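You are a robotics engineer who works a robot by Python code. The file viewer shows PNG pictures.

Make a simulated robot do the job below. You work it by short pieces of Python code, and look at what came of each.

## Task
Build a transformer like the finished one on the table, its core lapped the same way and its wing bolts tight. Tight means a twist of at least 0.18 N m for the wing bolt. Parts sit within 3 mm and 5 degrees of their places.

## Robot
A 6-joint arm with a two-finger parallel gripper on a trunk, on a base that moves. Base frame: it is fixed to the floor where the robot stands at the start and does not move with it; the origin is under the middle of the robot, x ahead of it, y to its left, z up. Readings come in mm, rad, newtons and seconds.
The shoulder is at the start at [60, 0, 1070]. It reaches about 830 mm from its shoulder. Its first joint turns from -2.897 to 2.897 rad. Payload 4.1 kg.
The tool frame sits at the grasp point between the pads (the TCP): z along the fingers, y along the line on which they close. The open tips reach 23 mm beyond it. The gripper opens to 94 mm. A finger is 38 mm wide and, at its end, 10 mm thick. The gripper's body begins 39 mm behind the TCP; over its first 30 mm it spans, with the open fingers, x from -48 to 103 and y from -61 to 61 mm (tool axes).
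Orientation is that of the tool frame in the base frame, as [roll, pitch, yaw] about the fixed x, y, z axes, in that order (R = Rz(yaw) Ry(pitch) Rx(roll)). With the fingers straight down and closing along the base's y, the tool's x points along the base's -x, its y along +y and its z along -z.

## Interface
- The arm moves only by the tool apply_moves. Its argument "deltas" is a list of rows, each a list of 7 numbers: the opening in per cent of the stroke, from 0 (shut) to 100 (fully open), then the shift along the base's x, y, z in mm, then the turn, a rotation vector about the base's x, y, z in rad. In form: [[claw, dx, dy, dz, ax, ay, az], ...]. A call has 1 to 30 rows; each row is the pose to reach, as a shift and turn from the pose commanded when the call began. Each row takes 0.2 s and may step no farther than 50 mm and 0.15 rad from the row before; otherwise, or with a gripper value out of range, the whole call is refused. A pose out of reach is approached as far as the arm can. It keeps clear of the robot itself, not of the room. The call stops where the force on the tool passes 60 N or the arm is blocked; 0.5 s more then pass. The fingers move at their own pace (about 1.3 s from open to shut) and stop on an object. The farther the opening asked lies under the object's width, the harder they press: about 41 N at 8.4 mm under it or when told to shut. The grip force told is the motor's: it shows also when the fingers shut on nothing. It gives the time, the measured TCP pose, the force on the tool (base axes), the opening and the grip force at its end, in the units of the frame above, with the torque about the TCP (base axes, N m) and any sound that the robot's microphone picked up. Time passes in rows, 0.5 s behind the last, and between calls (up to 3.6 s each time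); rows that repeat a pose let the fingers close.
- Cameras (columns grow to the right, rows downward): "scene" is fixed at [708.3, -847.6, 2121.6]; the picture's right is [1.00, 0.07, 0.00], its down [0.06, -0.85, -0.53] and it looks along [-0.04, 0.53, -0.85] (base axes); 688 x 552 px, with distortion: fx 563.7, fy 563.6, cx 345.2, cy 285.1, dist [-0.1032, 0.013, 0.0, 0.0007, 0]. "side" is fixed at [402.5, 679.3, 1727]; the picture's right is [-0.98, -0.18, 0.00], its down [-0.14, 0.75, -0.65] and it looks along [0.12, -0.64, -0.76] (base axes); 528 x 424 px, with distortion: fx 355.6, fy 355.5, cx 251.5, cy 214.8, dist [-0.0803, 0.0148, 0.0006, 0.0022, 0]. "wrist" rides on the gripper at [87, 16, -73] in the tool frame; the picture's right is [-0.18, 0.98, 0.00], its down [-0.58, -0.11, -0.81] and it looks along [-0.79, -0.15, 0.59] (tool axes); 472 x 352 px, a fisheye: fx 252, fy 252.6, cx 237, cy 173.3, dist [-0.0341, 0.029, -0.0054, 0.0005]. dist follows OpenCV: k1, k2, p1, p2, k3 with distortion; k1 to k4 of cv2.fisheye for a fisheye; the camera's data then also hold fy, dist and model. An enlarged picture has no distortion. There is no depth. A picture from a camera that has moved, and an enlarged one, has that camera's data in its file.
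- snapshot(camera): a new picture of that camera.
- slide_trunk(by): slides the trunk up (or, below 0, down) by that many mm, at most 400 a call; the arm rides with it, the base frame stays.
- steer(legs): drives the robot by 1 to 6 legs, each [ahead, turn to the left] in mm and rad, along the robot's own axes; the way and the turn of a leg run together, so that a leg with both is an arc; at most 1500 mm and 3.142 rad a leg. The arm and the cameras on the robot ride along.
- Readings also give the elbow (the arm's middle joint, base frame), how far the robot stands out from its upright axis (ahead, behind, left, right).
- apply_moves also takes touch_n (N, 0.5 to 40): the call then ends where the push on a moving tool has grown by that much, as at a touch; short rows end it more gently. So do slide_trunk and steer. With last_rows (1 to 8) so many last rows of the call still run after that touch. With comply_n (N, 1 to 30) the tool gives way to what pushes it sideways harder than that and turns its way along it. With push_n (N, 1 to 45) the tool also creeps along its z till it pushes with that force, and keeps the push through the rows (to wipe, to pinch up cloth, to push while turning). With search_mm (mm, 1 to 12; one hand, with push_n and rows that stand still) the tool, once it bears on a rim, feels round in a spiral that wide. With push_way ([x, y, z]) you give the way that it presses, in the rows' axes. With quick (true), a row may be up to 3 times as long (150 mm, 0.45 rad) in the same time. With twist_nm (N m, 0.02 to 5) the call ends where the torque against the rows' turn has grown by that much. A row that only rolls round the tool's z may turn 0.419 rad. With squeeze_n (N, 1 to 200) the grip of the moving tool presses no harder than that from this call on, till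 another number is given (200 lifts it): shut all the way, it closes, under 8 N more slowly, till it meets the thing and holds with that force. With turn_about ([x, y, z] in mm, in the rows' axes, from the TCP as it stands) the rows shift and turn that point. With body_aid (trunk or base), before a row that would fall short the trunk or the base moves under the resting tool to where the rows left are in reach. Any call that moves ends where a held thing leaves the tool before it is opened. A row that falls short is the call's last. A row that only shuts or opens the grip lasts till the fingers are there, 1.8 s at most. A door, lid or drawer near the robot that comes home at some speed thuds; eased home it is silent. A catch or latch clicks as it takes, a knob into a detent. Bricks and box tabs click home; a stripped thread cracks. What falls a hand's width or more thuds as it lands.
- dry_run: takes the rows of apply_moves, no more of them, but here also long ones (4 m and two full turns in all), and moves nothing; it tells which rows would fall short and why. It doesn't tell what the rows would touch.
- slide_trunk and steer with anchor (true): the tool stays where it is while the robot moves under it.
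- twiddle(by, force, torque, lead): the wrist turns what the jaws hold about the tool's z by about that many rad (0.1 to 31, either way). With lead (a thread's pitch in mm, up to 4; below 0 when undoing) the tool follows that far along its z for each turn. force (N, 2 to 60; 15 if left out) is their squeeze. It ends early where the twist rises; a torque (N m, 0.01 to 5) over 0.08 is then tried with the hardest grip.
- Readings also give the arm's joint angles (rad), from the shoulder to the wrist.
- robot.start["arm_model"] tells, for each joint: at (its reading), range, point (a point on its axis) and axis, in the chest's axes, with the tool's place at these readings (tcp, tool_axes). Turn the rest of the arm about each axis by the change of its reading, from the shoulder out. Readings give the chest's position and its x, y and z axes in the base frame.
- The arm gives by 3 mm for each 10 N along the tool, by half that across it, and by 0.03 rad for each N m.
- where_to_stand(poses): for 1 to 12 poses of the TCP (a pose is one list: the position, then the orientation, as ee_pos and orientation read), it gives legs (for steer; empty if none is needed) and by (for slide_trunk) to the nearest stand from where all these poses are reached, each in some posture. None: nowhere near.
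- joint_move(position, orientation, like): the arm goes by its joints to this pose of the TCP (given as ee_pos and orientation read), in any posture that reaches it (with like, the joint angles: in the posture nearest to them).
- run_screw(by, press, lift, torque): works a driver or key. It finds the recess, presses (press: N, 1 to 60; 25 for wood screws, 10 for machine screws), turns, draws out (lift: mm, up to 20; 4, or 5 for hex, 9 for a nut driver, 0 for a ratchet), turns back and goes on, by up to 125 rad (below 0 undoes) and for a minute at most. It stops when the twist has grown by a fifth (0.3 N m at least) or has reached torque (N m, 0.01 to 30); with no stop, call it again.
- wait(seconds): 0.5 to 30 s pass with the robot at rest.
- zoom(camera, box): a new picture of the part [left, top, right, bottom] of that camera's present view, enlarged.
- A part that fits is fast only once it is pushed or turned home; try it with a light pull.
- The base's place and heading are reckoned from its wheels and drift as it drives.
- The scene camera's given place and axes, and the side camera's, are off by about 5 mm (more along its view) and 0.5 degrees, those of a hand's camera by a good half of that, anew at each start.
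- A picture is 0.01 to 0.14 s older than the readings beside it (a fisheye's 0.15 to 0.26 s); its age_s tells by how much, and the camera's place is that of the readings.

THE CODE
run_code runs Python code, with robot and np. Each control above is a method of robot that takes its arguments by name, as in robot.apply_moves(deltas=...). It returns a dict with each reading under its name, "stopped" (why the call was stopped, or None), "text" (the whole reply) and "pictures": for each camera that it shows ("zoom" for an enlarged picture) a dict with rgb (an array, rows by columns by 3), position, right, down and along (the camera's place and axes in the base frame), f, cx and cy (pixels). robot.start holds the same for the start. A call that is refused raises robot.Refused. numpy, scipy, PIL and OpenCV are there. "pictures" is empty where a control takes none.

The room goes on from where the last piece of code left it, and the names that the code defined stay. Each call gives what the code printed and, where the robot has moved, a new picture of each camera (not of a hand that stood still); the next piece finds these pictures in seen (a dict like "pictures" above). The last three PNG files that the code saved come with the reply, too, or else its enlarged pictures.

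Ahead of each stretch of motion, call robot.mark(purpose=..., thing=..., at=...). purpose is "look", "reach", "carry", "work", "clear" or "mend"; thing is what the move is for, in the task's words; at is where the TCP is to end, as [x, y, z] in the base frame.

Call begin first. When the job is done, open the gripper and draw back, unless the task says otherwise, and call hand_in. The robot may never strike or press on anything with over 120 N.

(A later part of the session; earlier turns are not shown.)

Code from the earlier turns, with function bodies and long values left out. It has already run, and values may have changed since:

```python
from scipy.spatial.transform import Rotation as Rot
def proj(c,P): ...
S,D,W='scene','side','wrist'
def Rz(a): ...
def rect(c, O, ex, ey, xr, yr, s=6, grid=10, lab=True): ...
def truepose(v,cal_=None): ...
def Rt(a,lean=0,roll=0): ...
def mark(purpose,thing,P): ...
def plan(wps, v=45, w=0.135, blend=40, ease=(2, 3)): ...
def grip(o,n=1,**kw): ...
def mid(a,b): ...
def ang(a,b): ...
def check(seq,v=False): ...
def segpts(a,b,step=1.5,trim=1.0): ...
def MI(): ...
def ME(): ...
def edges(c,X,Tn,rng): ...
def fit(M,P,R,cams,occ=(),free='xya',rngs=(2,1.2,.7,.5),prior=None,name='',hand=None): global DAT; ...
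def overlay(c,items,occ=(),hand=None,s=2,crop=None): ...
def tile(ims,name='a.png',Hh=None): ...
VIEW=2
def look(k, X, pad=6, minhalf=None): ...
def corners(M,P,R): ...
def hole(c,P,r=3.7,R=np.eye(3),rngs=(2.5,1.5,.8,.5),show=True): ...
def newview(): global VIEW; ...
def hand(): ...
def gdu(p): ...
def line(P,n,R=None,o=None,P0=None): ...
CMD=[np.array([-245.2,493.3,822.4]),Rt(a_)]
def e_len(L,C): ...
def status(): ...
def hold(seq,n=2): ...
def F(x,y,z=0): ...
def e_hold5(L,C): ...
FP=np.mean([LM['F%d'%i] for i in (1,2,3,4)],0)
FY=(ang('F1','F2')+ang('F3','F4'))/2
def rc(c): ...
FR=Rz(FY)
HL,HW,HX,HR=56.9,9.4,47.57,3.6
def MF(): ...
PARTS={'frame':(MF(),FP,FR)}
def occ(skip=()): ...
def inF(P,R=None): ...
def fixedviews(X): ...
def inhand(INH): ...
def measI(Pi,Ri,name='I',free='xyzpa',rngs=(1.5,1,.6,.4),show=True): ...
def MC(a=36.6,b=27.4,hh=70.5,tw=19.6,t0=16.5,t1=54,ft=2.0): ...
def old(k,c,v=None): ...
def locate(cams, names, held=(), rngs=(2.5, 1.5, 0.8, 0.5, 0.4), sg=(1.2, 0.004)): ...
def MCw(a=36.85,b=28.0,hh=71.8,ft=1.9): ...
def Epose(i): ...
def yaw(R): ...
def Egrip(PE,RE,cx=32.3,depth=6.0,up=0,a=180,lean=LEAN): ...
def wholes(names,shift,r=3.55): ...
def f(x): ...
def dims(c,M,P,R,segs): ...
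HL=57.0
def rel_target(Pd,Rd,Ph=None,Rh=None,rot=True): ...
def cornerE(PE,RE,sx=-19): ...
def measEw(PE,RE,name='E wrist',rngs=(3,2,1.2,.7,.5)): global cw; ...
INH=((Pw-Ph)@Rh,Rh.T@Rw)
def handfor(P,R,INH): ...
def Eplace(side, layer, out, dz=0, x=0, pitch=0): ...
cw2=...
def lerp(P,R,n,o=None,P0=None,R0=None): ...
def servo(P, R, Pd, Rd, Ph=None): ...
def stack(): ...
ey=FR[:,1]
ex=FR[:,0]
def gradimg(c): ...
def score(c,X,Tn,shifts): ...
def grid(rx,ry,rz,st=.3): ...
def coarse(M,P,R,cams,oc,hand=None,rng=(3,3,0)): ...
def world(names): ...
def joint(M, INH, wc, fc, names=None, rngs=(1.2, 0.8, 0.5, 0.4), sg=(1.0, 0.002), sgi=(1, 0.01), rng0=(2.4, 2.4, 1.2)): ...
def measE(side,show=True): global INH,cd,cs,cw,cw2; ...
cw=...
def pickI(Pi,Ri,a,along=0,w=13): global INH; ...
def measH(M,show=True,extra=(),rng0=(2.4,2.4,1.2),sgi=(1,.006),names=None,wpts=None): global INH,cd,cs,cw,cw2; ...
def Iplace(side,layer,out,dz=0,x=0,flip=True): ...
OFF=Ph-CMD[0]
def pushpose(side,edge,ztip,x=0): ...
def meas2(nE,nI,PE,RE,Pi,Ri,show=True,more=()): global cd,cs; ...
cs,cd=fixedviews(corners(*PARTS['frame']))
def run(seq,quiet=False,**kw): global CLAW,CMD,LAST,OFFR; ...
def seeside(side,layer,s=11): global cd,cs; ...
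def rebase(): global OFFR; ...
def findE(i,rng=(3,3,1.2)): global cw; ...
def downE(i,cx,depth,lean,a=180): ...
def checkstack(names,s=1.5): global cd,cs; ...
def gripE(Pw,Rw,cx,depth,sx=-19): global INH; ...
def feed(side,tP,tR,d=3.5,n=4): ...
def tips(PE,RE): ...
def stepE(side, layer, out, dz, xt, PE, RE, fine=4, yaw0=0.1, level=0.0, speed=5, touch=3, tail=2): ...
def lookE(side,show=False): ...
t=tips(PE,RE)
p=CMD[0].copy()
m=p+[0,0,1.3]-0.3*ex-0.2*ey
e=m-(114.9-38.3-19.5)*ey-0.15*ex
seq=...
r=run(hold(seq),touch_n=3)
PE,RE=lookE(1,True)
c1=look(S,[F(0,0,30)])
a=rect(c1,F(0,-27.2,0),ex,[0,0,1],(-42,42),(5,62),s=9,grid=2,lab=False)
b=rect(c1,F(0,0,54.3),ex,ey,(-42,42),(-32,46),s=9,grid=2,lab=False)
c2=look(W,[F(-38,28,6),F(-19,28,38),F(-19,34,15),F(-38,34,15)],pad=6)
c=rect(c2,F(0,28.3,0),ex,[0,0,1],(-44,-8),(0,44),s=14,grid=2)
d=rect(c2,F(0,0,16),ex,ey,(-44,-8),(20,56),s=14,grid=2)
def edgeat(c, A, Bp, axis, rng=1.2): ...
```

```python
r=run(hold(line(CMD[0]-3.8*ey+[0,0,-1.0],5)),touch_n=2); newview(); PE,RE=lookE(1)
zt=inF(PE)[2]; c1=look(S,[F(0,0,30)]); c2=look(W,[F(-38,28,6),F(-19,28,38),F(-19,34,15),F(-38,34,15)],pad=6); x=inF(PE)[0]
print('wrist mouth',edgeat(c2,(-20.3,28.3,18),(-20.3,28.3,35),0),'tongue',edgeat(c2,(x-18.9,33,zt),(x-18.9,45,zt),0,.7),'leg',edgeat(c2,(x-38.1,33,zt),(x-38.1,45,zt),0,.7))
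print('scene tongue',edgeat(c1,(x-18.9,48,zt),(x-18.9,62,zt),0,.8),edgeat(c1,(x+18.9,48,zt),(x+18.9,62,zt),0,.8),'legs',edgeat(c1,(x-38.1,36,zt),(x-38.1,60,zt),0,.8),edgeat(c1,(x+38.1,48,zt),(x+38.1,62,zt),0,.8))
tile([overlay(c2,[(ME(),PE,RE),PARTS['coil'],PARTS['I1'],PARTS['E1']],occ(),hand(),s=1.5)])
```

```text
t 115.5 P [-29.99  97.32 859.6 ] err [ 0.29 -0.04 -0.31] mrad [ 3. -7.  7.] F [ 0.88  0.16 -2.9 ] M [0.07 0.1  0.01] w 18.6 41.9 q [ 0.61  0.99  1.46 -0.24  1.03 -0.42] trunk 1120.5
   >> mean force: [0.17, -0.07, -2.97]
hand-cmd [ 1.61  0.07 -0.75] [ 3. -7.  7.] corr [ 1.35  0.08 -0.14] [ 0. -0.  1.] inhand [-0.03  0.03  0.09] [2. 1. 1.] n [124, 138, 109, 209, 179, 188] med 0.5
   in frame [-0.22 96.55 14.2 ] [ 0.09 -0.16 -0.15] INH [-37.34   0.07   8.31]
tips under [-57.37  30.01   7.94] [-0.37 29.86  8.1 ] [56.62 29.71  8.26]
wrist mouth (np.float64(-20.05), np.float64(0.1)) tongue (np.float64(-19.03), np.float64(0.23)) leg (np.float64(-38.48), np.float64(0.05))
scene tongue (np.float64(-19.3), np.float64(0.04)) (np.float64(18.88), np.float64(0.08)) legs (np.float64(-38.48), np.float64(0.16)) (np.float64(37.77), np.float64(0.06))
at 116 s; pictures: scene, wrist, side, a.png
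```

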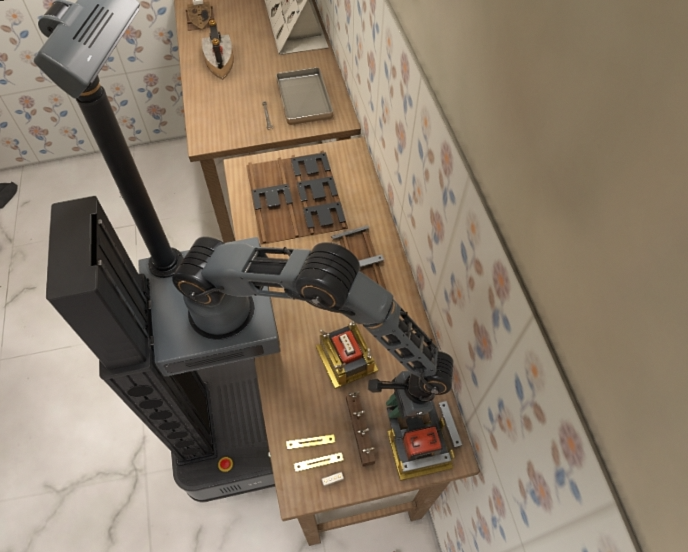

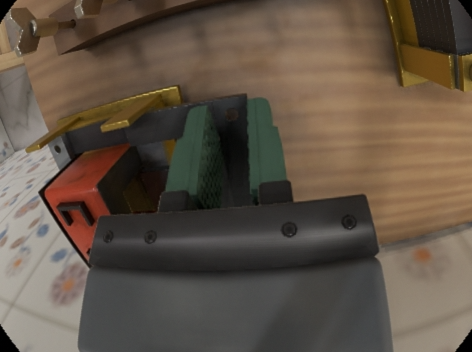

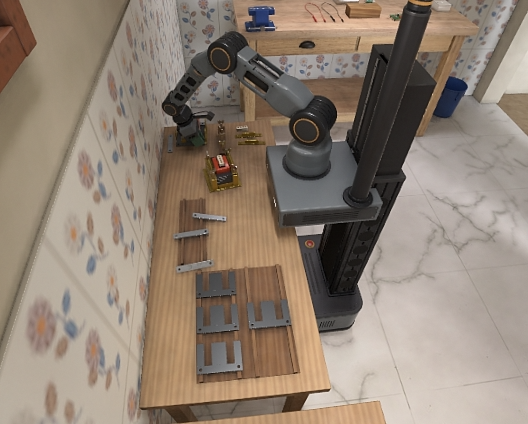

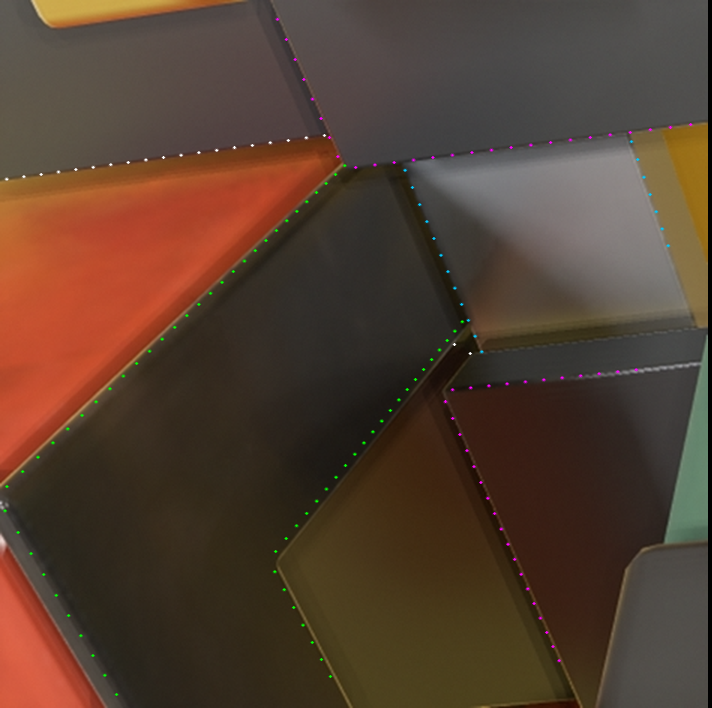

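```python
p=CMD[0].copy(); m=p-4.8*ey; e=p-(96.55-38.3-19.3)*ey
seq=line(m,6)+line(m-4*ey,2,P0=m)+line(e+2*ey,7,P0=m-4*ey)+line(e,3,P0=e+2*ey)
r=run(hold(seq),touch_n=3); newview(); PE,RE=lookE(1,True)
```

```text
t 119.3 P [-30.66  62.16 860.  ] err [0.14 0.32 0.09] mrad [ 3. -7.  8.] F [ 0.44  1.54 -2.8 ] M [0.08 0.05 0.04] w 18.6 41.0 q [ 0.66  1.04  1.36 -0.26  1.07 -0.48] trunk 1120.5
   >> stopped in row 16: the force on the tool changed by as much as was asked; the commanded pose now lies on the row's line, as far along as the tool got
STOPPED, cmd [-30.79  61.83 859.91]
hand-cmd [ 1.26  0.26 -0.07] [ 3. -7.  8.] corr [ 0.69 -0.82  0.07] [-0.  0.  0.] inhand [-0.07 -0.35  0.15] [-0. -1. -2.] n [92, 127, 86, 119, 137, 179] med 0.6
   in frame [-0.56 61.18 14.72] [ 0.13 -0.2  -0.01] INH [-37.4    0.03   8.46]
tips under [-57.56  -5.49   8.37] [-0.56 -5.5   8.57] [56.44 -5.52  8.77]
at 119 s; pictures: scene, wrist, side, a.png
```

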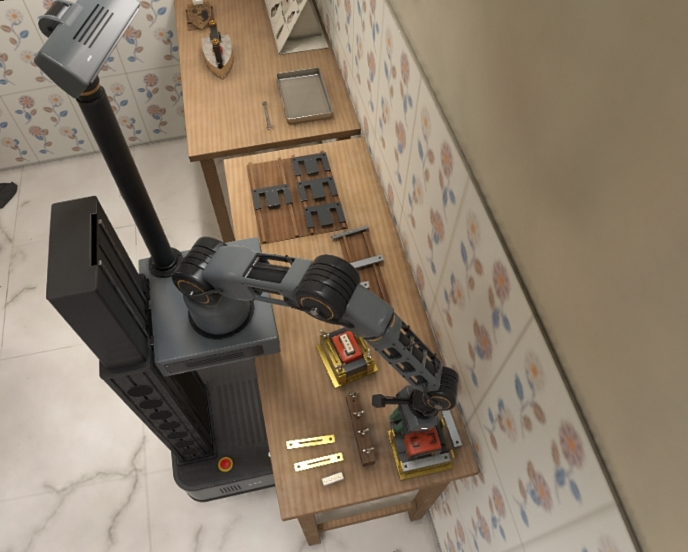

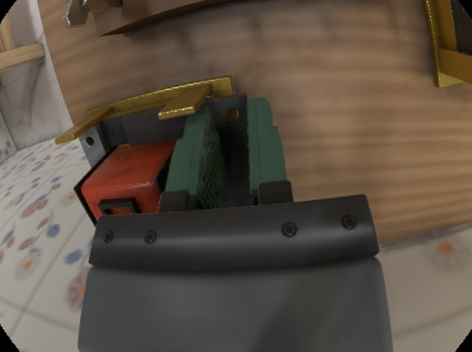

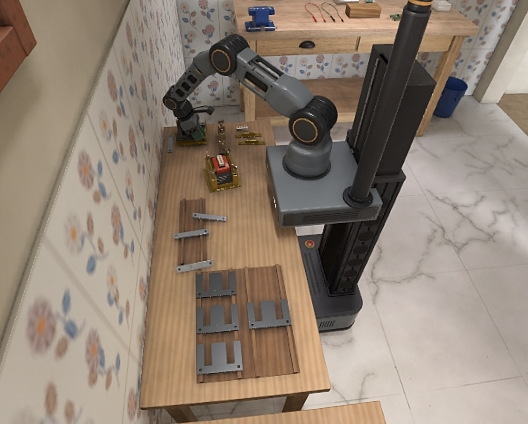

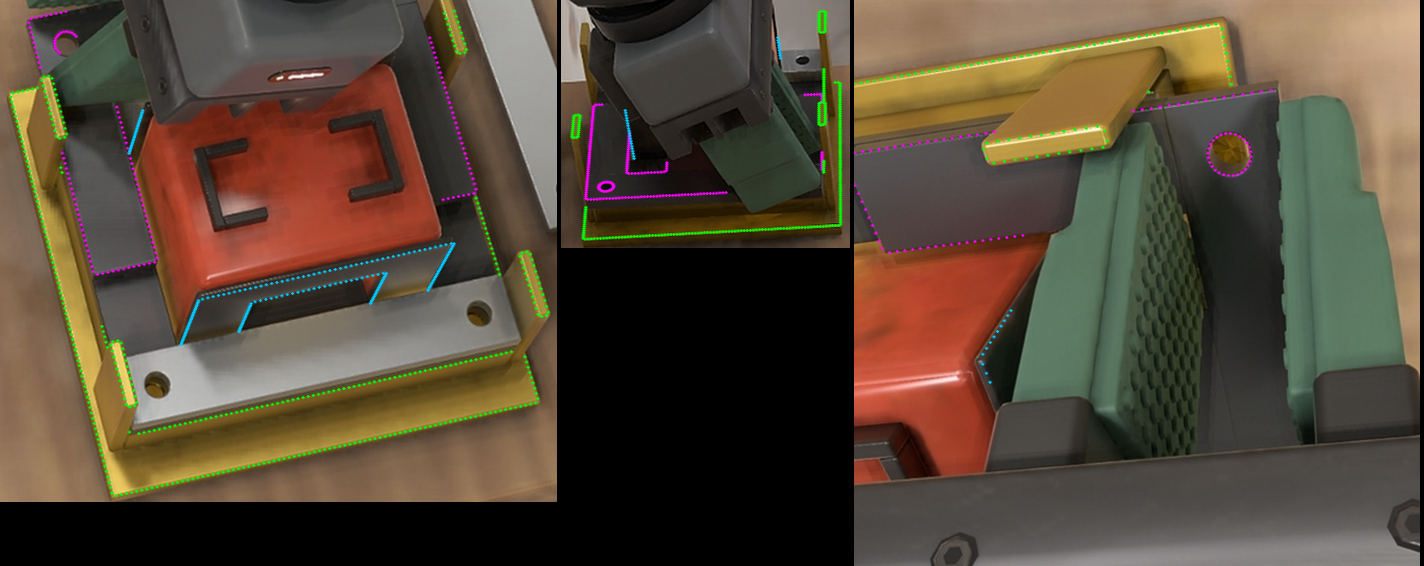

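```python
r=run(line(CMD[0]+[0,0,-2.2]+0.35*ex,2),touch_n=4)
mark('clear','E sheet',CMD[0]+[0,0,60])
r=grip(22.5)
rebase()
cI=mid('ImA','ImB'); aI=ang('ImA','ImB'); print(cI,aI)
pre=cI+[0,0,17+15]
seq=hold(plan([(CMD[0]+[2,1,14],None,None),(CMD[0]+[12,8,80],None,None),([-10,260,975],Rt(182,10),28),(pre+[0,-20,70],Rt(180+aI),30),(pre,None,None)],blend=[5,30,70,45]))
def findI(P,R,rng=(3,3,1.2),free='xyza'):
    global cw
    cw=look(W,corners(MI(),P,R)); P=coarse(MI(),P,R,[cw],[],hand(),rng=rng); return fit(MI(),P,R,[cw],free=free,rngs=(1,.6,.4),hand=hand(),name='I wrist')
if check(seq):
    mark('reach','I sheet',cI+[0,0,17]); r=run(seq); newview()
    PARTS['E2']=(ME(),*Eplace(1,2,22.9,x=-0.3)); im=checkstack(['E2','I2','I1'],s=1.3)
    Pi,Ri=findI(cI,Rz(aI+180)); print(hand()[0])
    tile([im,overlay(cw,[(MI(),Pi,Ri)],hand=hand(),s=1.2)])
```

```text
t 120.1 P [-29.9   62.26 857.9 ] err [0.54 0.43 0.19] mrad [ 3. -7.  7.] F [ 0.11  0.38 -3.6 ] M [0.06 0.06 0.  ] w 18.6 40.6 q [ 0.66  1.04  1.36 -0.26  1.07 -0.47] trunk 1120.5
t 120.9 P [-29.42  62.12 857.9 ] err [1.02 0.29 0.19] mrad [ 3. -7.  8.] F [ 0.44 -0.65  1.  ] M [-0.02 -0.04  0.01] w 22.5 0.1 q [ 0.66  1.04  1.36 -0.26  1.07 -0.47] trunk 1120.5
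   >> mean force: [-0.07, 0.31, -0.62]
[ -3.43 536.15 818.81] 5.97346002104995
rows 18 wrist dist 403..552 ik err 0.0 margins [2.21 1.04 0.53 2.61 0.83 2.53] max dq [0.11 0.1  0.15 0.04 0.08 0.09] end [-0.35  0.78  0.    1.93  0.    0.44  0.25]
t 124.6 P [ -3.   536.15 851.8 ] err [ 0.43 -0.    0.99] mrad [-2. -2.  7.] F [-0.23 -0.45 -0.3 ] M [-0.01 -0.02  0.01] w 29.5 0.0 q [-0.35  0.77  1.93 -0.    0.44  0.25] trunk 1120.5
   >> mean force: [0.12, 0.23, -0.04]
E2 P [  2.24  61.94 835.21] rpy [ 0.    0.   -0.78] n [319] med 0.88
   in frame [-0.23 61.41 12.06] [0.   0.   0.05]
I2 P [  0.96 -37.69 835.15] rpy [  0.     0.   179.35] n [218] med 0.33
   in frame [ -0.06 -38.24  12.  ] [   0.      0.   -179.82]
I1 P [  3.42  38.8  829.04] rpy [ 0.    0.   -0.51] n [34] med 0.1
   in frame [ 1.29 38.29  5.89] [0.   0.   0.32]
I wrist P [ -4.25 534.47 818.15] rpy [   0.      0.   -173.99] n [209] med 0.36
[ -2.37 537.   852.64]
at 125 s; pictures: scene, wrist, side, a.png
```

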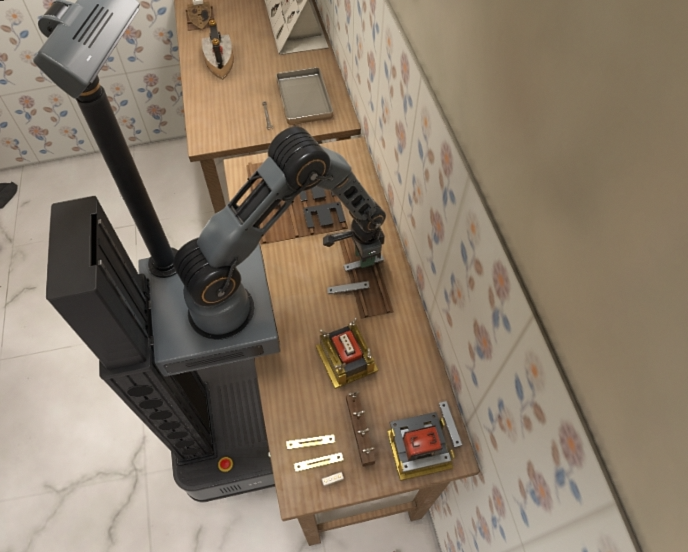

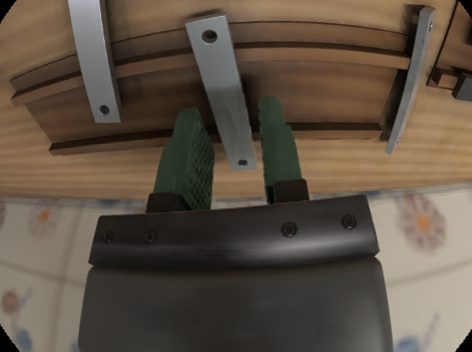

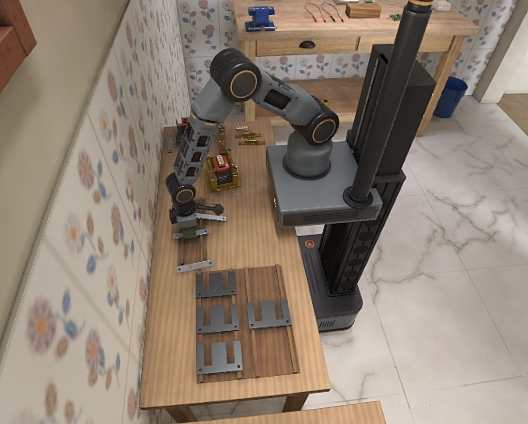

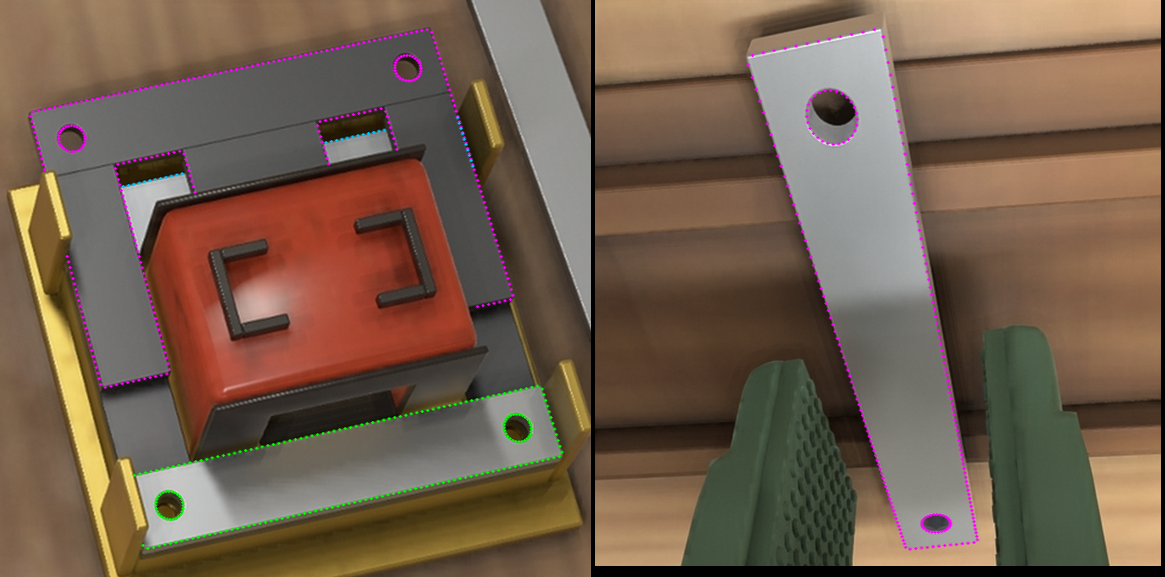

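```python
PARTS['I1']=(MI(),F(0.2,38.7,5.9),FR@Rz(-.2))
def pickI(Pi,Ri,along=0,w=13,zt=17.4,touch=3):
    # Ri's x axis points to the hand camera's side
    global INH
    Ph,Rh=truepose(VIEW); g=CMD[0]+(Pi+Ri@[along,0,zt]-Ph); R=Rz(((yaw(Ri)-yaw(Rh))+180)%360-180)@CMD[1]
    m=g+Ri[:,2]*4
    r=run(lerp(m,R,2,o=28)+lerp(g,R,2,P0=m,R0=R,o=28),touch_n=touch,quiet=True)
    grip(w); INH=(np.array([-along,0,zt]),Rt(0).T)
def carryI(side,layer,out,via,blend,dz=2.5):
    tP,tR=handfor(*Iplace(side,layer,out+3.5,dz=dz,x=-0.1),INH)
    seq=plan(via+[(tP+[0,side*2,70],tR,None),(tP,None,None)],blend=list(blend)+[35],ease=(2,4))
    return hold(seq+feed(side,tP,tR))
def lookI(side,show=True,extra=()):
    return measH(MI(),extra=extra,sgi=(.6,.005),wpts=[F(-60,side*75,10),F(-60,side*10,10),F(50,side*75,10),F(0,side*20,50)],names=[n for n in PARTS if n!='coil'],show=show)
pickI(Pi,Ri); rebase()
seq=carryI(1,3,24.5,[(CMD[0]+[0,0,20],None,None),([0,440,950],None,None),([0,200,965],Rt(180+FY),None)],[10,60,50])
if check(seq):
    mark('carry','I sheet',F(0,61.4,35)); r=run(seq); newview(); Pi,Ri=lookI(1,extra=['E2'])
```

```text
t 126.8 P [ -5.88 533.33 833.4 ] err [-0.58 -0.29 -0.31] mrad [-2. -0.  3.] F [-0.65  0.29  0.6 ] M [-0.02 -0.03 -0.03] w 18.6 23.7 q [-0.34  0.81  1.93 -0.01  0.4   0.26] trunk 1120.5
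   >> mean force: [-0.09, 0.11, 0.52]
rows 22 wrist dist 397..521 ik err 0.0 margins [2.17 1.12 0.5  2.86 1.24 2.33] max dq [0.11 0.1  0.11 0.01 0.06 0.09] end [ 0.7   0.94  0.    1.52  0.    0.69 -0.67]
t 131.3 P [  2.23  62.97 859.9 ] err [-0.15 -0.36 -1.15] mrad [-0. -6.  6.] F [ 0.37 -0.52 -0.1 ] M [0.02 0.   0.01] w 18.5 23.5 q [ 0.7   0.93  1.52  0.01  0.68 -0.68] trunk 1120.5
   >> mean force: [-0.09, -0.34, -1.15]
hand-cmd [ 0.8   0.85 -0.28] [ 0. -8.  7.] corr [ 1.09 -0.27  0.14] [-0. -3.  0.] inhand [ 0.42  0.12 -0.6 ] [ 2.  1. -0.] n [121, 100, 119, 222, 86, 170] med 0.53
   in frame [ 2.2  63.81 21.73] [   0.08    0.4  -179.57] INH [-1.39  0.14 15.91]
at 131 s; pictures: scene, wrist, side, a.png
```

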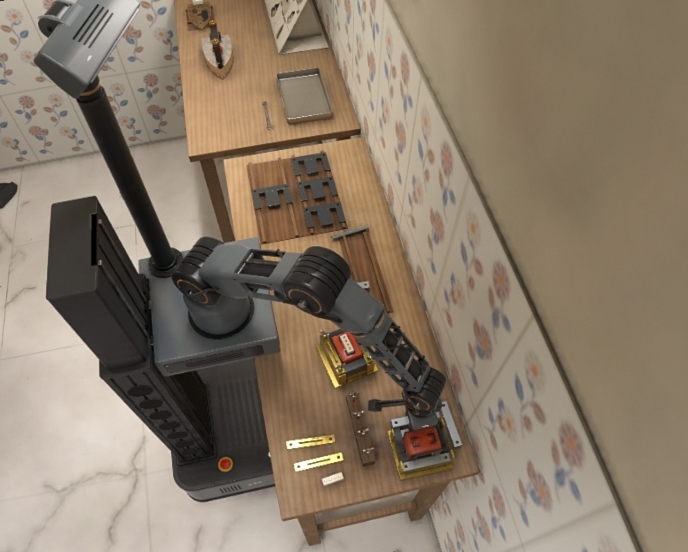

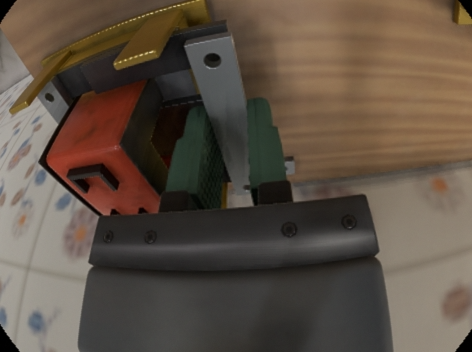

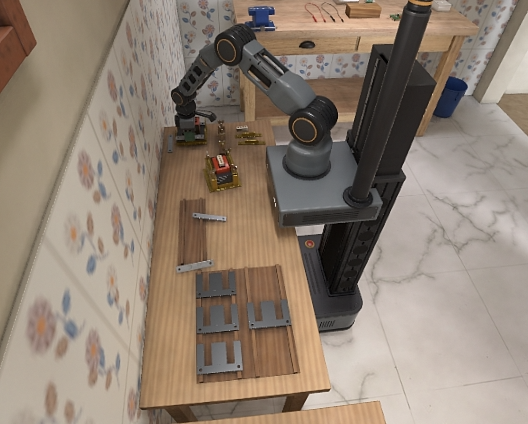

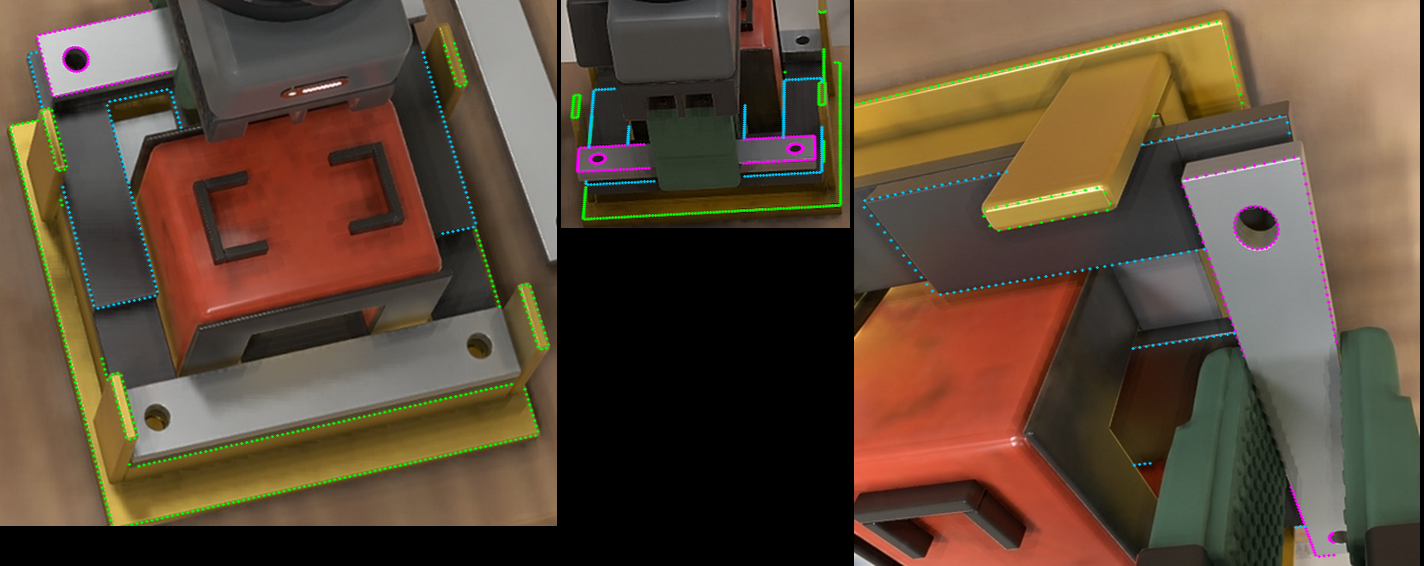

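```python
def stepI(side,layer,out,dz,Pi,Ri,x=-0.05,n=4):
    Pd,Rd=Iplace(side,layer,out,dz=dz,x=x); Rd=Rz(((yaw(Rd)-yaw(Ri))+180)%360-180)@Ri
    tP,tR=servo(Pi,Ri,Pd,Rd); d=inF(FP+tP-CMD[0]); print('move',d)
    m=CMD[0]+ex*d[0]+ey*d[1]*.4+[0,0,d[2]*.5]
    r=run(hold(lerp(m,tR,2)+lerp(tP,tR,n-1,P0=m,R0=tR)),touch_n=2.5); newview(); return r
stepI(1,3,23.1,1.5,Pi,Ri); Pi,Ri=lookI(1,show=False); tile([overlay(cw2,[(MI(),Pi,Ri),PARTS['frame'],PARTS['E2']],occ(),hand(),s=1)])
```

```text
move [-2.25 -2.4  -2.23]
t 132.9 P [ -0.5   61.77 858.9 ] err [-0.6   0.81  0.08] mrad [ 0. -6.  7.] F [ 0.08  0.29 -1.7 ] M [0.01 0.02 0.02] w 18.5 23.4 q [ 0.7   0.94  1.52  0.01  0.67 -0.68] trunk 1120.5
   >> mean force: [0.25, 0.04, -1.29]
hand-cmd [ 0.42  0.7  -0.65] [-0. -8.  6.] corr [ 0.95 -0.17 -0.82] [-1. -2.  0.] inhand [-0.28  0.03  0.21] [ 1. -0. -0.] n [122, 133, 122, 231, 85, 170] med 0.5
   in frame [-0.45 61.26 19.21] [  0.18   0.41 179.95] INH [-1.37  0.16 15.82]
at 133 s; pictures: scene, wrist, side, a.png
```

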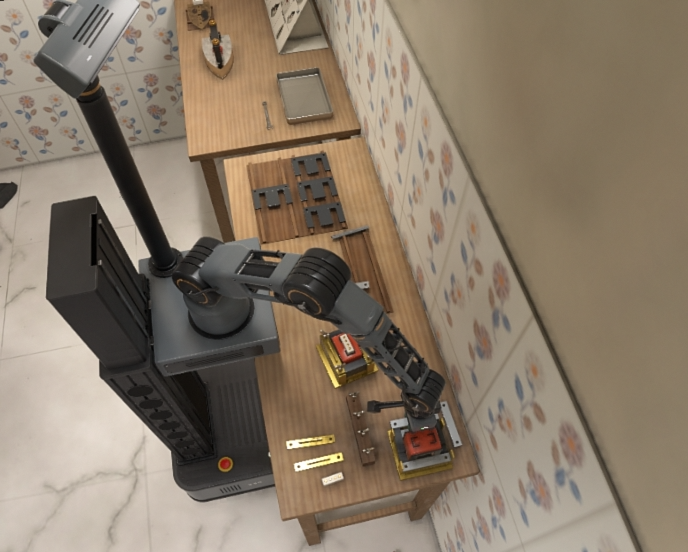

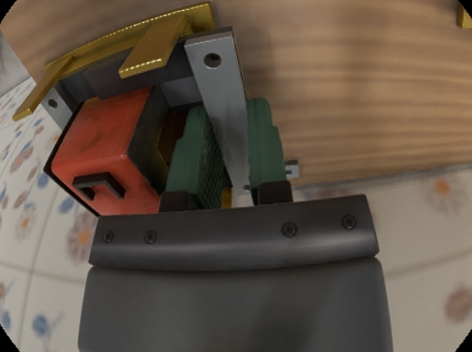

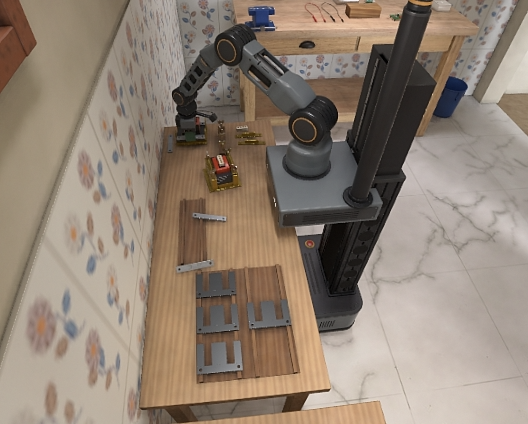

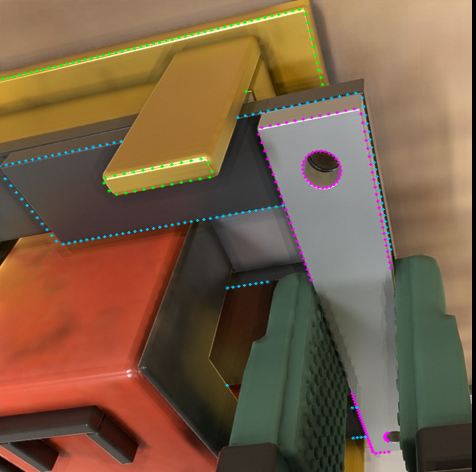

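```python
def release_push(side,layerI,edge,ztip,adj=(0,0,0),short=2.0):
    global OFF
    OFF=truepose(VIEW)[0]-CMD[0]
    if np.abs(adj).max()>0: run(line(CMD[0]+FR@np.array(adj,float),1),quiet=True)
    grip(23.5,quiet=True)
    u=-side*ey; a=pushpose(side,edge+3,ztip); b=pushpose(side,47.7+short,ztip); p=CMD[0].copy(); top=p[2]+11.5
    mark('work','E sheet and I sheet',F(0,side*57.7,ztip+23))
    seq=plan([(np.r_[p[:2],top],None,23.5),(np.r_[a[:2],top]-2.5*u,None,0),(a-2*u,None,0)],v=12,blend=[3,4],ease=(1,1))
    seq=[(P,R,(23.5 if P[2]<p[2]+8 and i<3 else o)) for i,(P,R,o) in enumerate(seq)]
    run(seq,quiet=True)
    L=(b-a)@u; seq=line(a+2*u,2)+line(a+10*u,4,P0=a+2*u)+line(b-2*u,int(np.ceil((L-12)/3.5)),P0=a+10*u)+line(b,3,P0=b-2*u)
    r=run(hold(seq),touch_n=6); newview(); return r
def seeside(side,layer,out=0,s=9):
    global cs,cd
    cs,cd=fixedviews(corners(*PARTS['frame'])); z=6*layer; res=[]
    for c,x in ((cs,-HX),(cd,-HX),(cd,HX)):
        P=F(x,side*(38.3+out),z); q=inF(hole(c,P,r=3.5,rngs=(1.8,1.2,.8,.5),show=False)); res.append(q); print(c['k'],q,end='; ')
    tile([rect(cs,F(0,0,z),ex,ey,(-66,-26),sorted((side*22,side*58)),s=s,grid=2),rect(cs,F(0,0,z-6),ex,ey,(-66,-26),sorted((-side*14,-side*50)),s=s,grid=2),rect(cd,F(0,0,z),ex,ey,(-66,66),sorted((side*22,side*66)),s=6,grid=2,lab=False)],'b.png')
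    return res
r=release_push(1,3,70.8,1.5,adj=(0.5,0.1,0)); res=seeside(1,3,2)
```

```text
t 138.4 P [  0.87  68.77 848.1 ] err [-1.28  0.04 -0.21] mrad [ 0. -6.  8.] F [ 0.39  3.53 -1.  ] M [ 0.03 -0.02  0.07] w 0.0 31.5 q [ 0.69  0.96  1.53  0.01  0.65 -0.67] trunk 1120.5
   >> stopped in row 10: the force on the tool changed by as much as was asked; the commanded pose now lies on the row's line, as far along as the tool got
STOPPED, cmd [  2.15  68.73 848.31]
scene [-48.71  40.3   18.  ]; side [-47.98  42.92  18.  ]; side [44.69 38.53 18.  ];
at 138 s; pictures: scene, wrist, side, b.png
```

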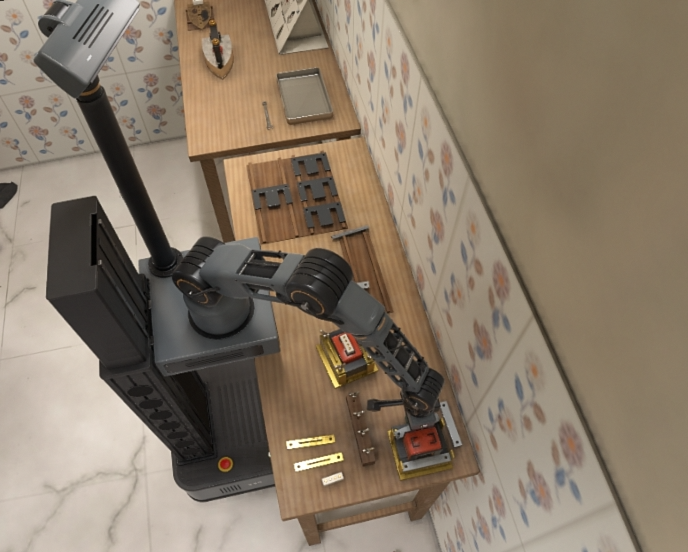

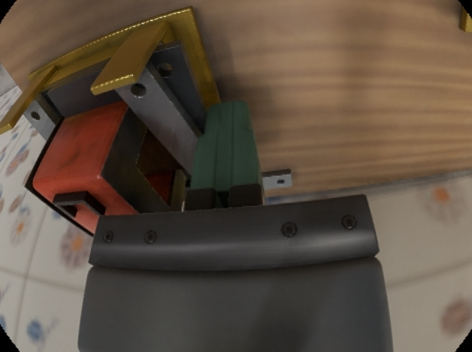

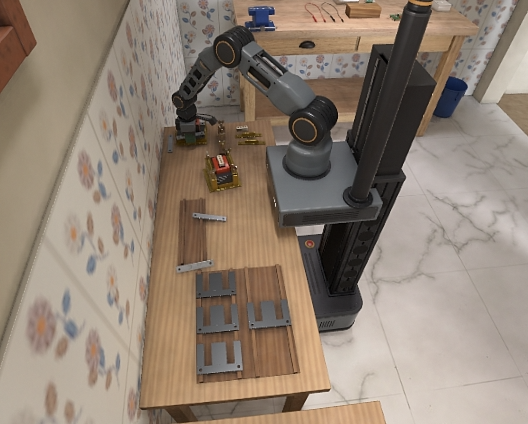

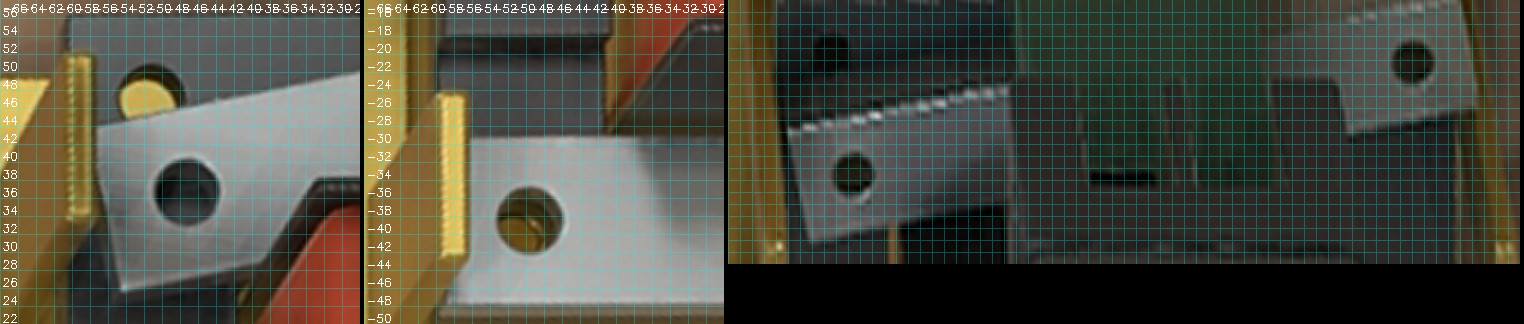

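```python
cams=[cs,cd]
PARTS['I3']=(MI(),F(1.4,46.1,18),FR@Rz(11.3)); PARTS['E2']=(ME(),*Eplace(1,2,8.2,x=-.2))
for n in ['I3','E2','frame','coil','I2']:
    M,P,R=PARTS[n]; P,R=fit(M,P,R,cams,occ([n]),free='xya',rngs=(1.2,.7,.5,.4),hand=hand(),name=n); print('   in frame',*inF(P,R))
    if n!='frame': PARTS[n]=(M,P,R)
M,P,R=PARTS['I3']; print([inF(P+R@[sx*HL,sy*HW,0])[:2] for sx in (-1,1) for sy in (-1,1)])
print('post faces, scene',edgeat(cs,(58,-45,34.3),(58,-31,34.3),0),edgeat(cs,(61,-45,34.3),(61,-31,34.3),0),edgeat(cs,(-58.1,-45,34.3),(-58.1,-31,34.3),0),edgeat(cs,(-58.1,31,34.3),(-58.1,45,34.3),0),edgeat(cs,(-61.1,31,34.3),(-61.1,45,34.3),0,.8))
wa=look(W,[F(-58,25,18),F(-58,58,18),F(-30,28,18),F(-30,58,18)],pad=5)
tile([overlay(cs,[PARTS['I3'],PARTS['E2']],occ(),hand(),s=1.6,crop=40),overlay(cd,[PARTS['I3'],PARTS['E2']],occ(),hand(),s=2.5,crop=40),overlay(wa,[],s=1.2)])
```

```text
I3 P [  3.69  46.66 841.15] rpy [ 0.   0.  10.7] n [77, 158] med 0.54
   in frame [ 1.45 46.14 18.  ] [ 0.    0.   11.53]
E2 P [  1.49  47.52 835.21] rpy [ 0.    0.   -0.11] n [137, 120] med 0.8
   in frame [-0.77 46.97 12.06] [0.   0.   0.72]
frame P [  1.71   0.59 823.15] rpy [ 0.    0.   -0.71] n [324, 252] med 0.94
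   in frame [0.13 0.05 0.  ] [0.   0.   0.12]
coil P [  1.04   0.79 877.45] rpy [ 0.    0.   -0.31] n [212, 39] med 0.65
   in frame [-0.54  0.25 54.29] [0.   0.   0.52]
I2 P [  0.96 -37.7  835.15] rpy [  0.     0.   179.36] n [218, 31] med 0.32
   in frame [ -0.06 -38.24  12.  ] [   0.      0.   -179.81]
[array([-52.52,  25.54]), array([-56.28,  43.96]), array([59.18, 48.33]), array([55.42, 66.75])]
post faces, scene (np.float64(58.33), np.float64(0.05)) (np.float64(61.5), np.float64(0.03)) (np.float64(-58.49), np.float64(0.03)) (np.float64(-58.43), np.float64(0.39)) (np.float64(-61.0), np.float64(0.05))
at 138 s; pictures: a.png
```

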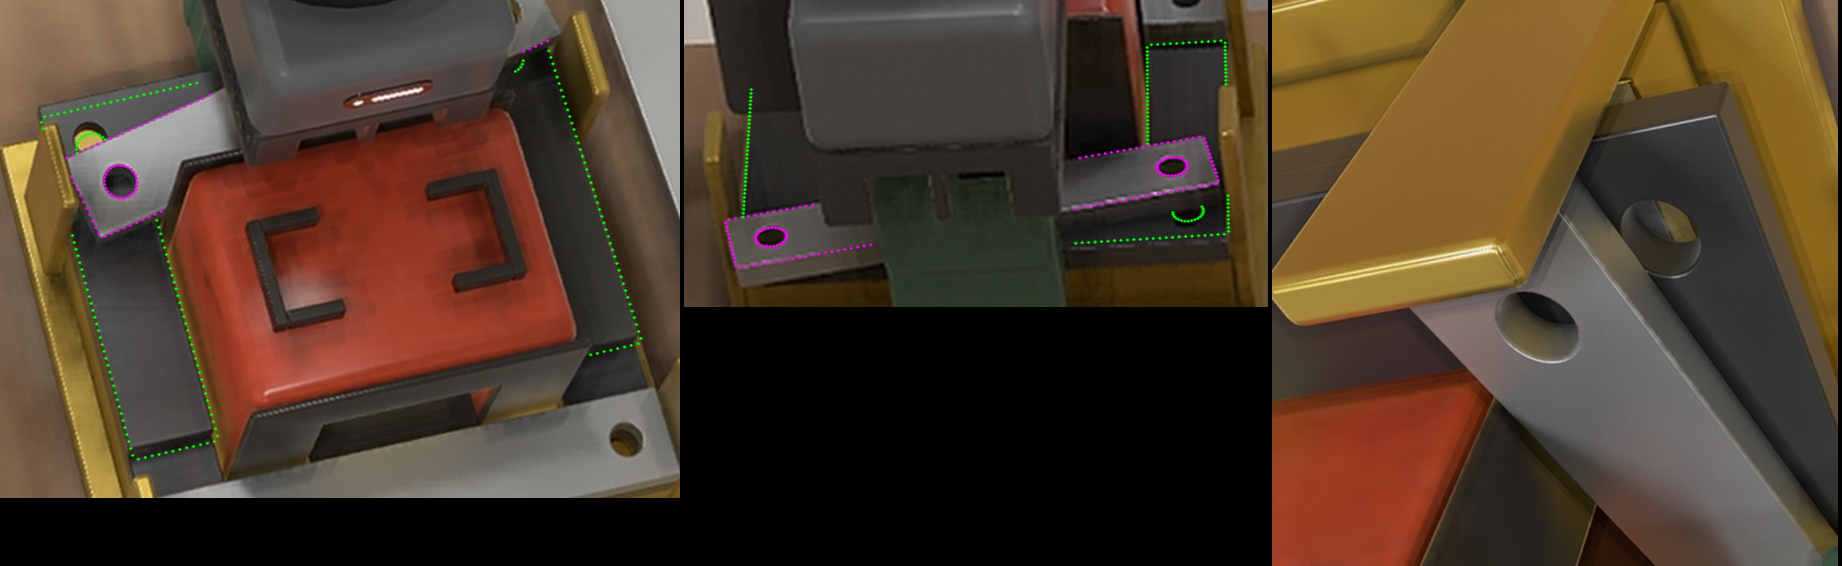

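```python
mark('mend','I sheet',F(-3,68,24.5))
PARTS['E2']=(ME(),*Eplace(1,2,10.3,x=-.2))
r=run(hold(line(CMD[0]-3.2*ex,5))); newview()
def refit(names,rngs=(1.2,.7,.5,.4),rng=(2.4,2.4,0),show=True):
    global cs,cd
    cs,cd=fixedviews(corners(*PARTS['frame'])); cams=[cs,cd]
    for n in names:
        M,P,R=PARTS[n]; P=coarse(M,P,R,cams,occ([n]),hand(),rng=rng); P,R=fit(M,P,R,cams,occ([n]),free='xya',rngs=rngs,hand=hand(),name=n); print('   in frame',*inF(P,R)); PARTS[n]=(M,P,R)
    if show: tile([overlay(cs,[PARTS[n] for n in names],occ(),hand(),s=1.3,crop=30),overlay(cd,[PARTS[n] for n in names],occ(),hand(),s=2,crop=30)])
refit(['I3','E2']); M,P,R=PARTS['I3']; print([inF(P+R@[sx*HL,sy*HW,0])[:2] for sx in (-1,1) for sy in (-1,1)])
```

```text
t 139.9 P [ -2.02  68.13 848.4 ] err [-0.97 -0.64  0.09] mrad [ 0. -6.  7.] F [0.26 0.55 0.2 ] M [-0.01  0.    0.01] w 0.0 32.0 q [ 0.69  0.95  1.54  0.01  0.64 -0.67] trunk 1120.5
   >> mean force: [-0.08, -0.37, 0.05]
I3 P [  2.37  46.4  841.15] rpy [ 0.   0.  10.7] n [71, 158] med 0.59
   in frame [ 0.13 45.87 18.  ] [ 0.    0.   11.53]
E2 P [  1.75  49.42 835.21] rpy [ 0.    0.   -0.48] n [171, 142] med 0.92
   in frame [-0.53 48.88 12.06] [0.   0.   0.35]
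[array([-53.84,  25.27]), array([-57.6 ,  43.69]), array([57.86, 48.05]), array([54.1 , 66.47])]
at 140 s; pictures: scene, wrist, side, a.png
```

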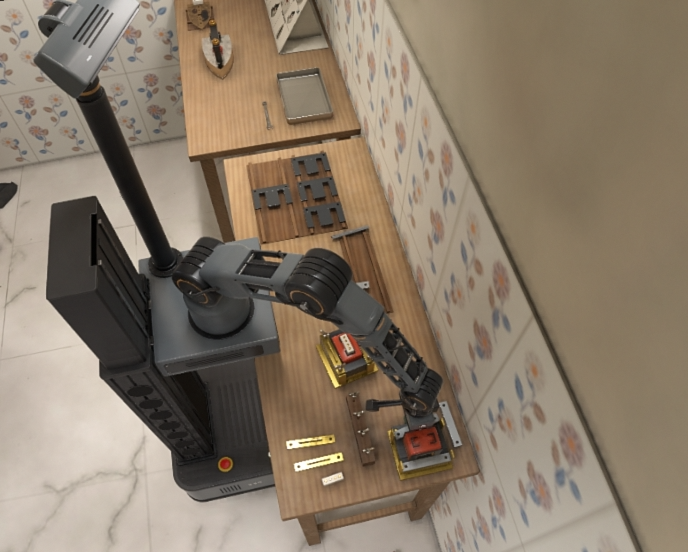

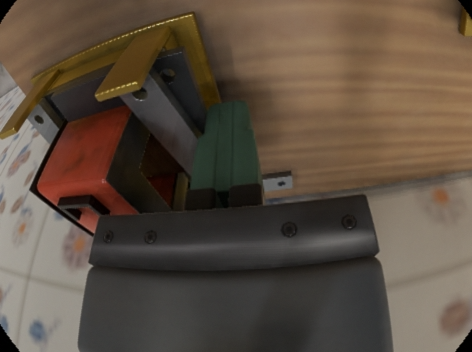

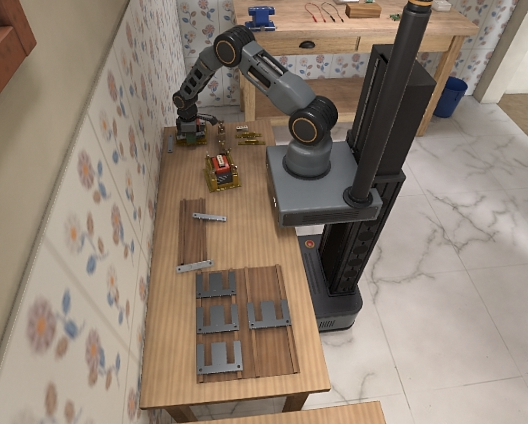

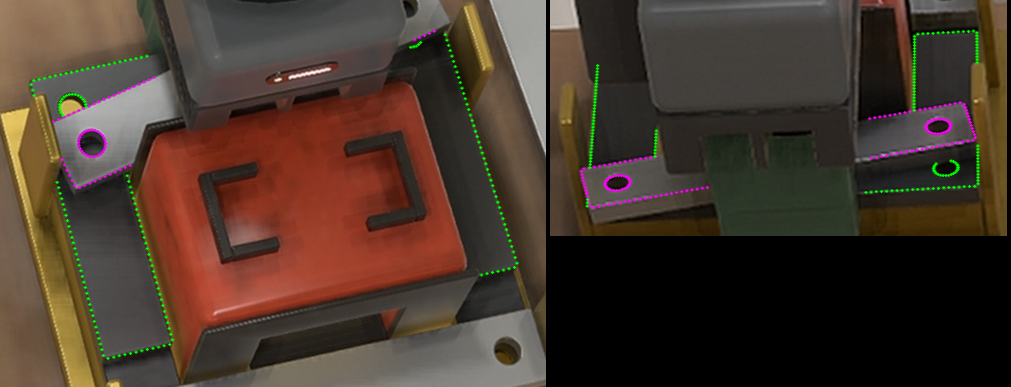

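```python
r=run(hold(line(CMD[0]-2.0*ex-4.0*ey,6)),touch_n=6); newview()
M,P,R=PARTS['I3']; d=4.0 if not r['stopped'] else 0.5
PARTS['I3']=(M,P-ey*d*0.66,Rz(-np.degrees(d/55))@R); PARTS['E2']=(ME(),PARTS['E2'][1]-ey*d*.9,PARTS['E2'][2])
refit(['I3','E2'],rngs=(2,1.2,.7,.5,.4)); M,P,R=PARTS['I3']; print([inF(P+R@[sx*HL,sy*HW,0])[:2] for sx in (-1,1) for sy in (-1,1)])
```

```text
t 141.6 P [ -1.94  67.69 848.4 ] err [-0.44 -0.22  0.09] mrad [ 0. -8.  7.] F [1.58 2.25 1.3 ] M [0.03 0.   0.05] w 0.0 32.2 q [ 0.7   0.95  1.54  0.01  0.64 -0.68] trunk 1120.4
   >> stopped in row 6: the force on the tool changed by as much as was asked; the commanded pose now lies on the row's line, as far along as the tool got
STOPPED, cmd [ -1.5   67.91 848.31]
I3 P [  2.37  46.39 841.15] rpy [ 0.    0.   10.71] n [69, 159] med 0.6
   in frame [ 0.13 45.86 18.  ] [ 0.    0.   11.54]
E2 P [  1.74  49.39 835.21] rpy [ 0.    0.   -0.46] n [170, 142] med 0.86
   in frame [-0.54 48.85 12.06] [0.   0.   0.37]
[array([-53.84,  25.24]), array([-57.6 ,  43.66]), array([57.86, 48.05]), array([54.1 , 66.47])]
at 142 s; pictures: scene, wrist, side, a.png
```

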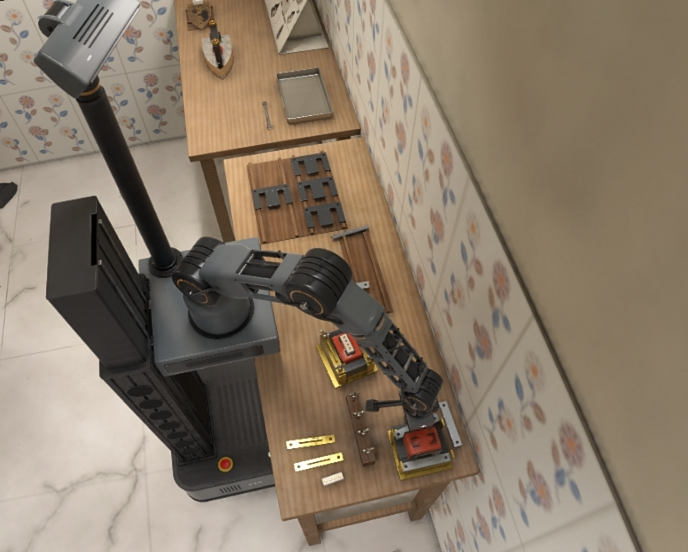

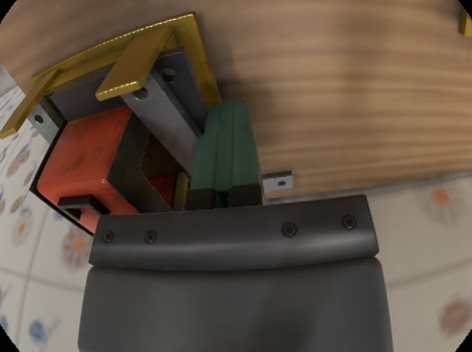

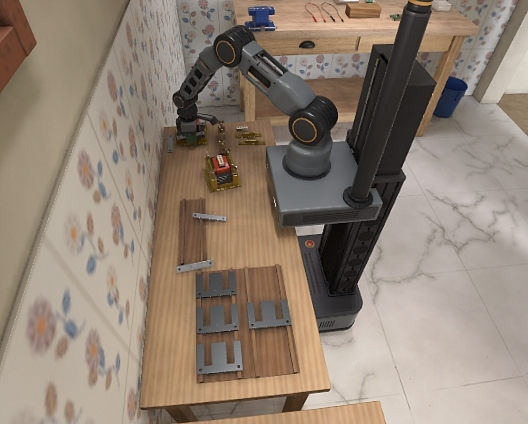

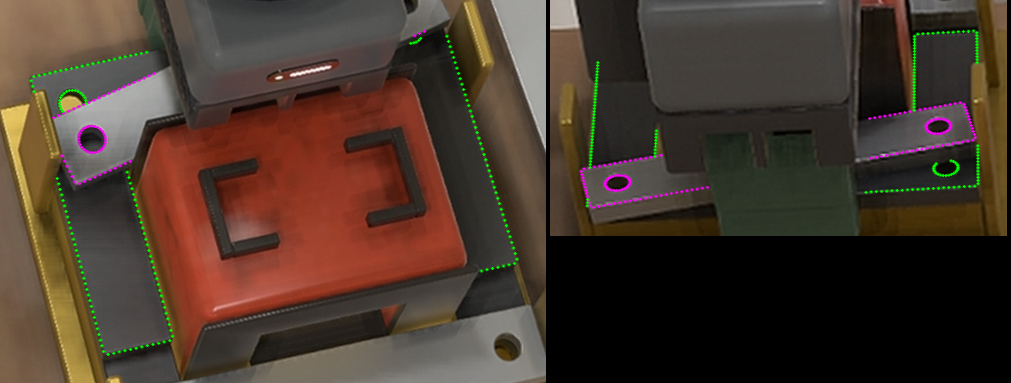

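```python
newview(); OFF=truepose(VIEW)[0]-CMD[0]+[1.0,0,-0.4]
p=CMD[0].copy(); t=F(-32,45.2,18+23+1.0)-OFF; Rd0=Rz(4)@CMD[1]
seq=plan([(p+4*ey+[0,0,3],None,0),(np.r_[(p+4*ey)[:2],t[2]+5],None,0),(t+[0,0,5],Rd0,0),(t,None,0)],v=12,blend=[2,3,3],ease=(1,2))
run(seq)
piv=F(57.9,48.05,0); rows=[]
for k in range(1,7):
    a=-9.3*k/6; q=Rz(a)@(CMD[0]+OFF-piv)+piv-OFF; rows.append((q+0.3*ex*k/6,Rz(a)@Rd0,0))
r=run([(CMD[0],CMD[1],0)]*3+hold(rows),push_n=4); newview()
M,P,R=PARTS['I3']; PARTS['I3']=(M,Rz(-9.3)@(P-piv)+piv,Rz(-9.3)@R)
cs,cd=fixedviews(corners(*PARTS['frame']))
tile([rect(cs,F(0,0,18),ex,ey,(-66,66),(22,72),s=6,grid=5),rect(cd,F(0,0,18),ex,ey,(-66,66),(22,72),s=6,grid=5)])
```

```text
t 143.4 P [-32.85  45.73 864.4 ] err [-2.3  -0.13 -1.04] mrad [1. 2. 5.] F [-0.37 -0.93  0.4 ] M [-0.02 -0.02  0.01] w 0.0 31.7 q [ 0.77  0.9   1.59  0.    0.66 -0.81] trunk 1120.5
t 145.8 P [-29.89  60.48 864.4 ] err [-0.57  0.08 -1.04] mrad [-7. -0.  6.] F [-1.46 -1.45  2.8 ] M [-0.02 -0.    0.  ] w 0.0 31.1 q [ 0.74  0.88  1.63 -0.01  0.63 -0.62] trunk 1120.5
   >> mean force: [-0.52, -1.29, 3.54]
at 146 s; pictures: scene, wrist, side, a.png
```

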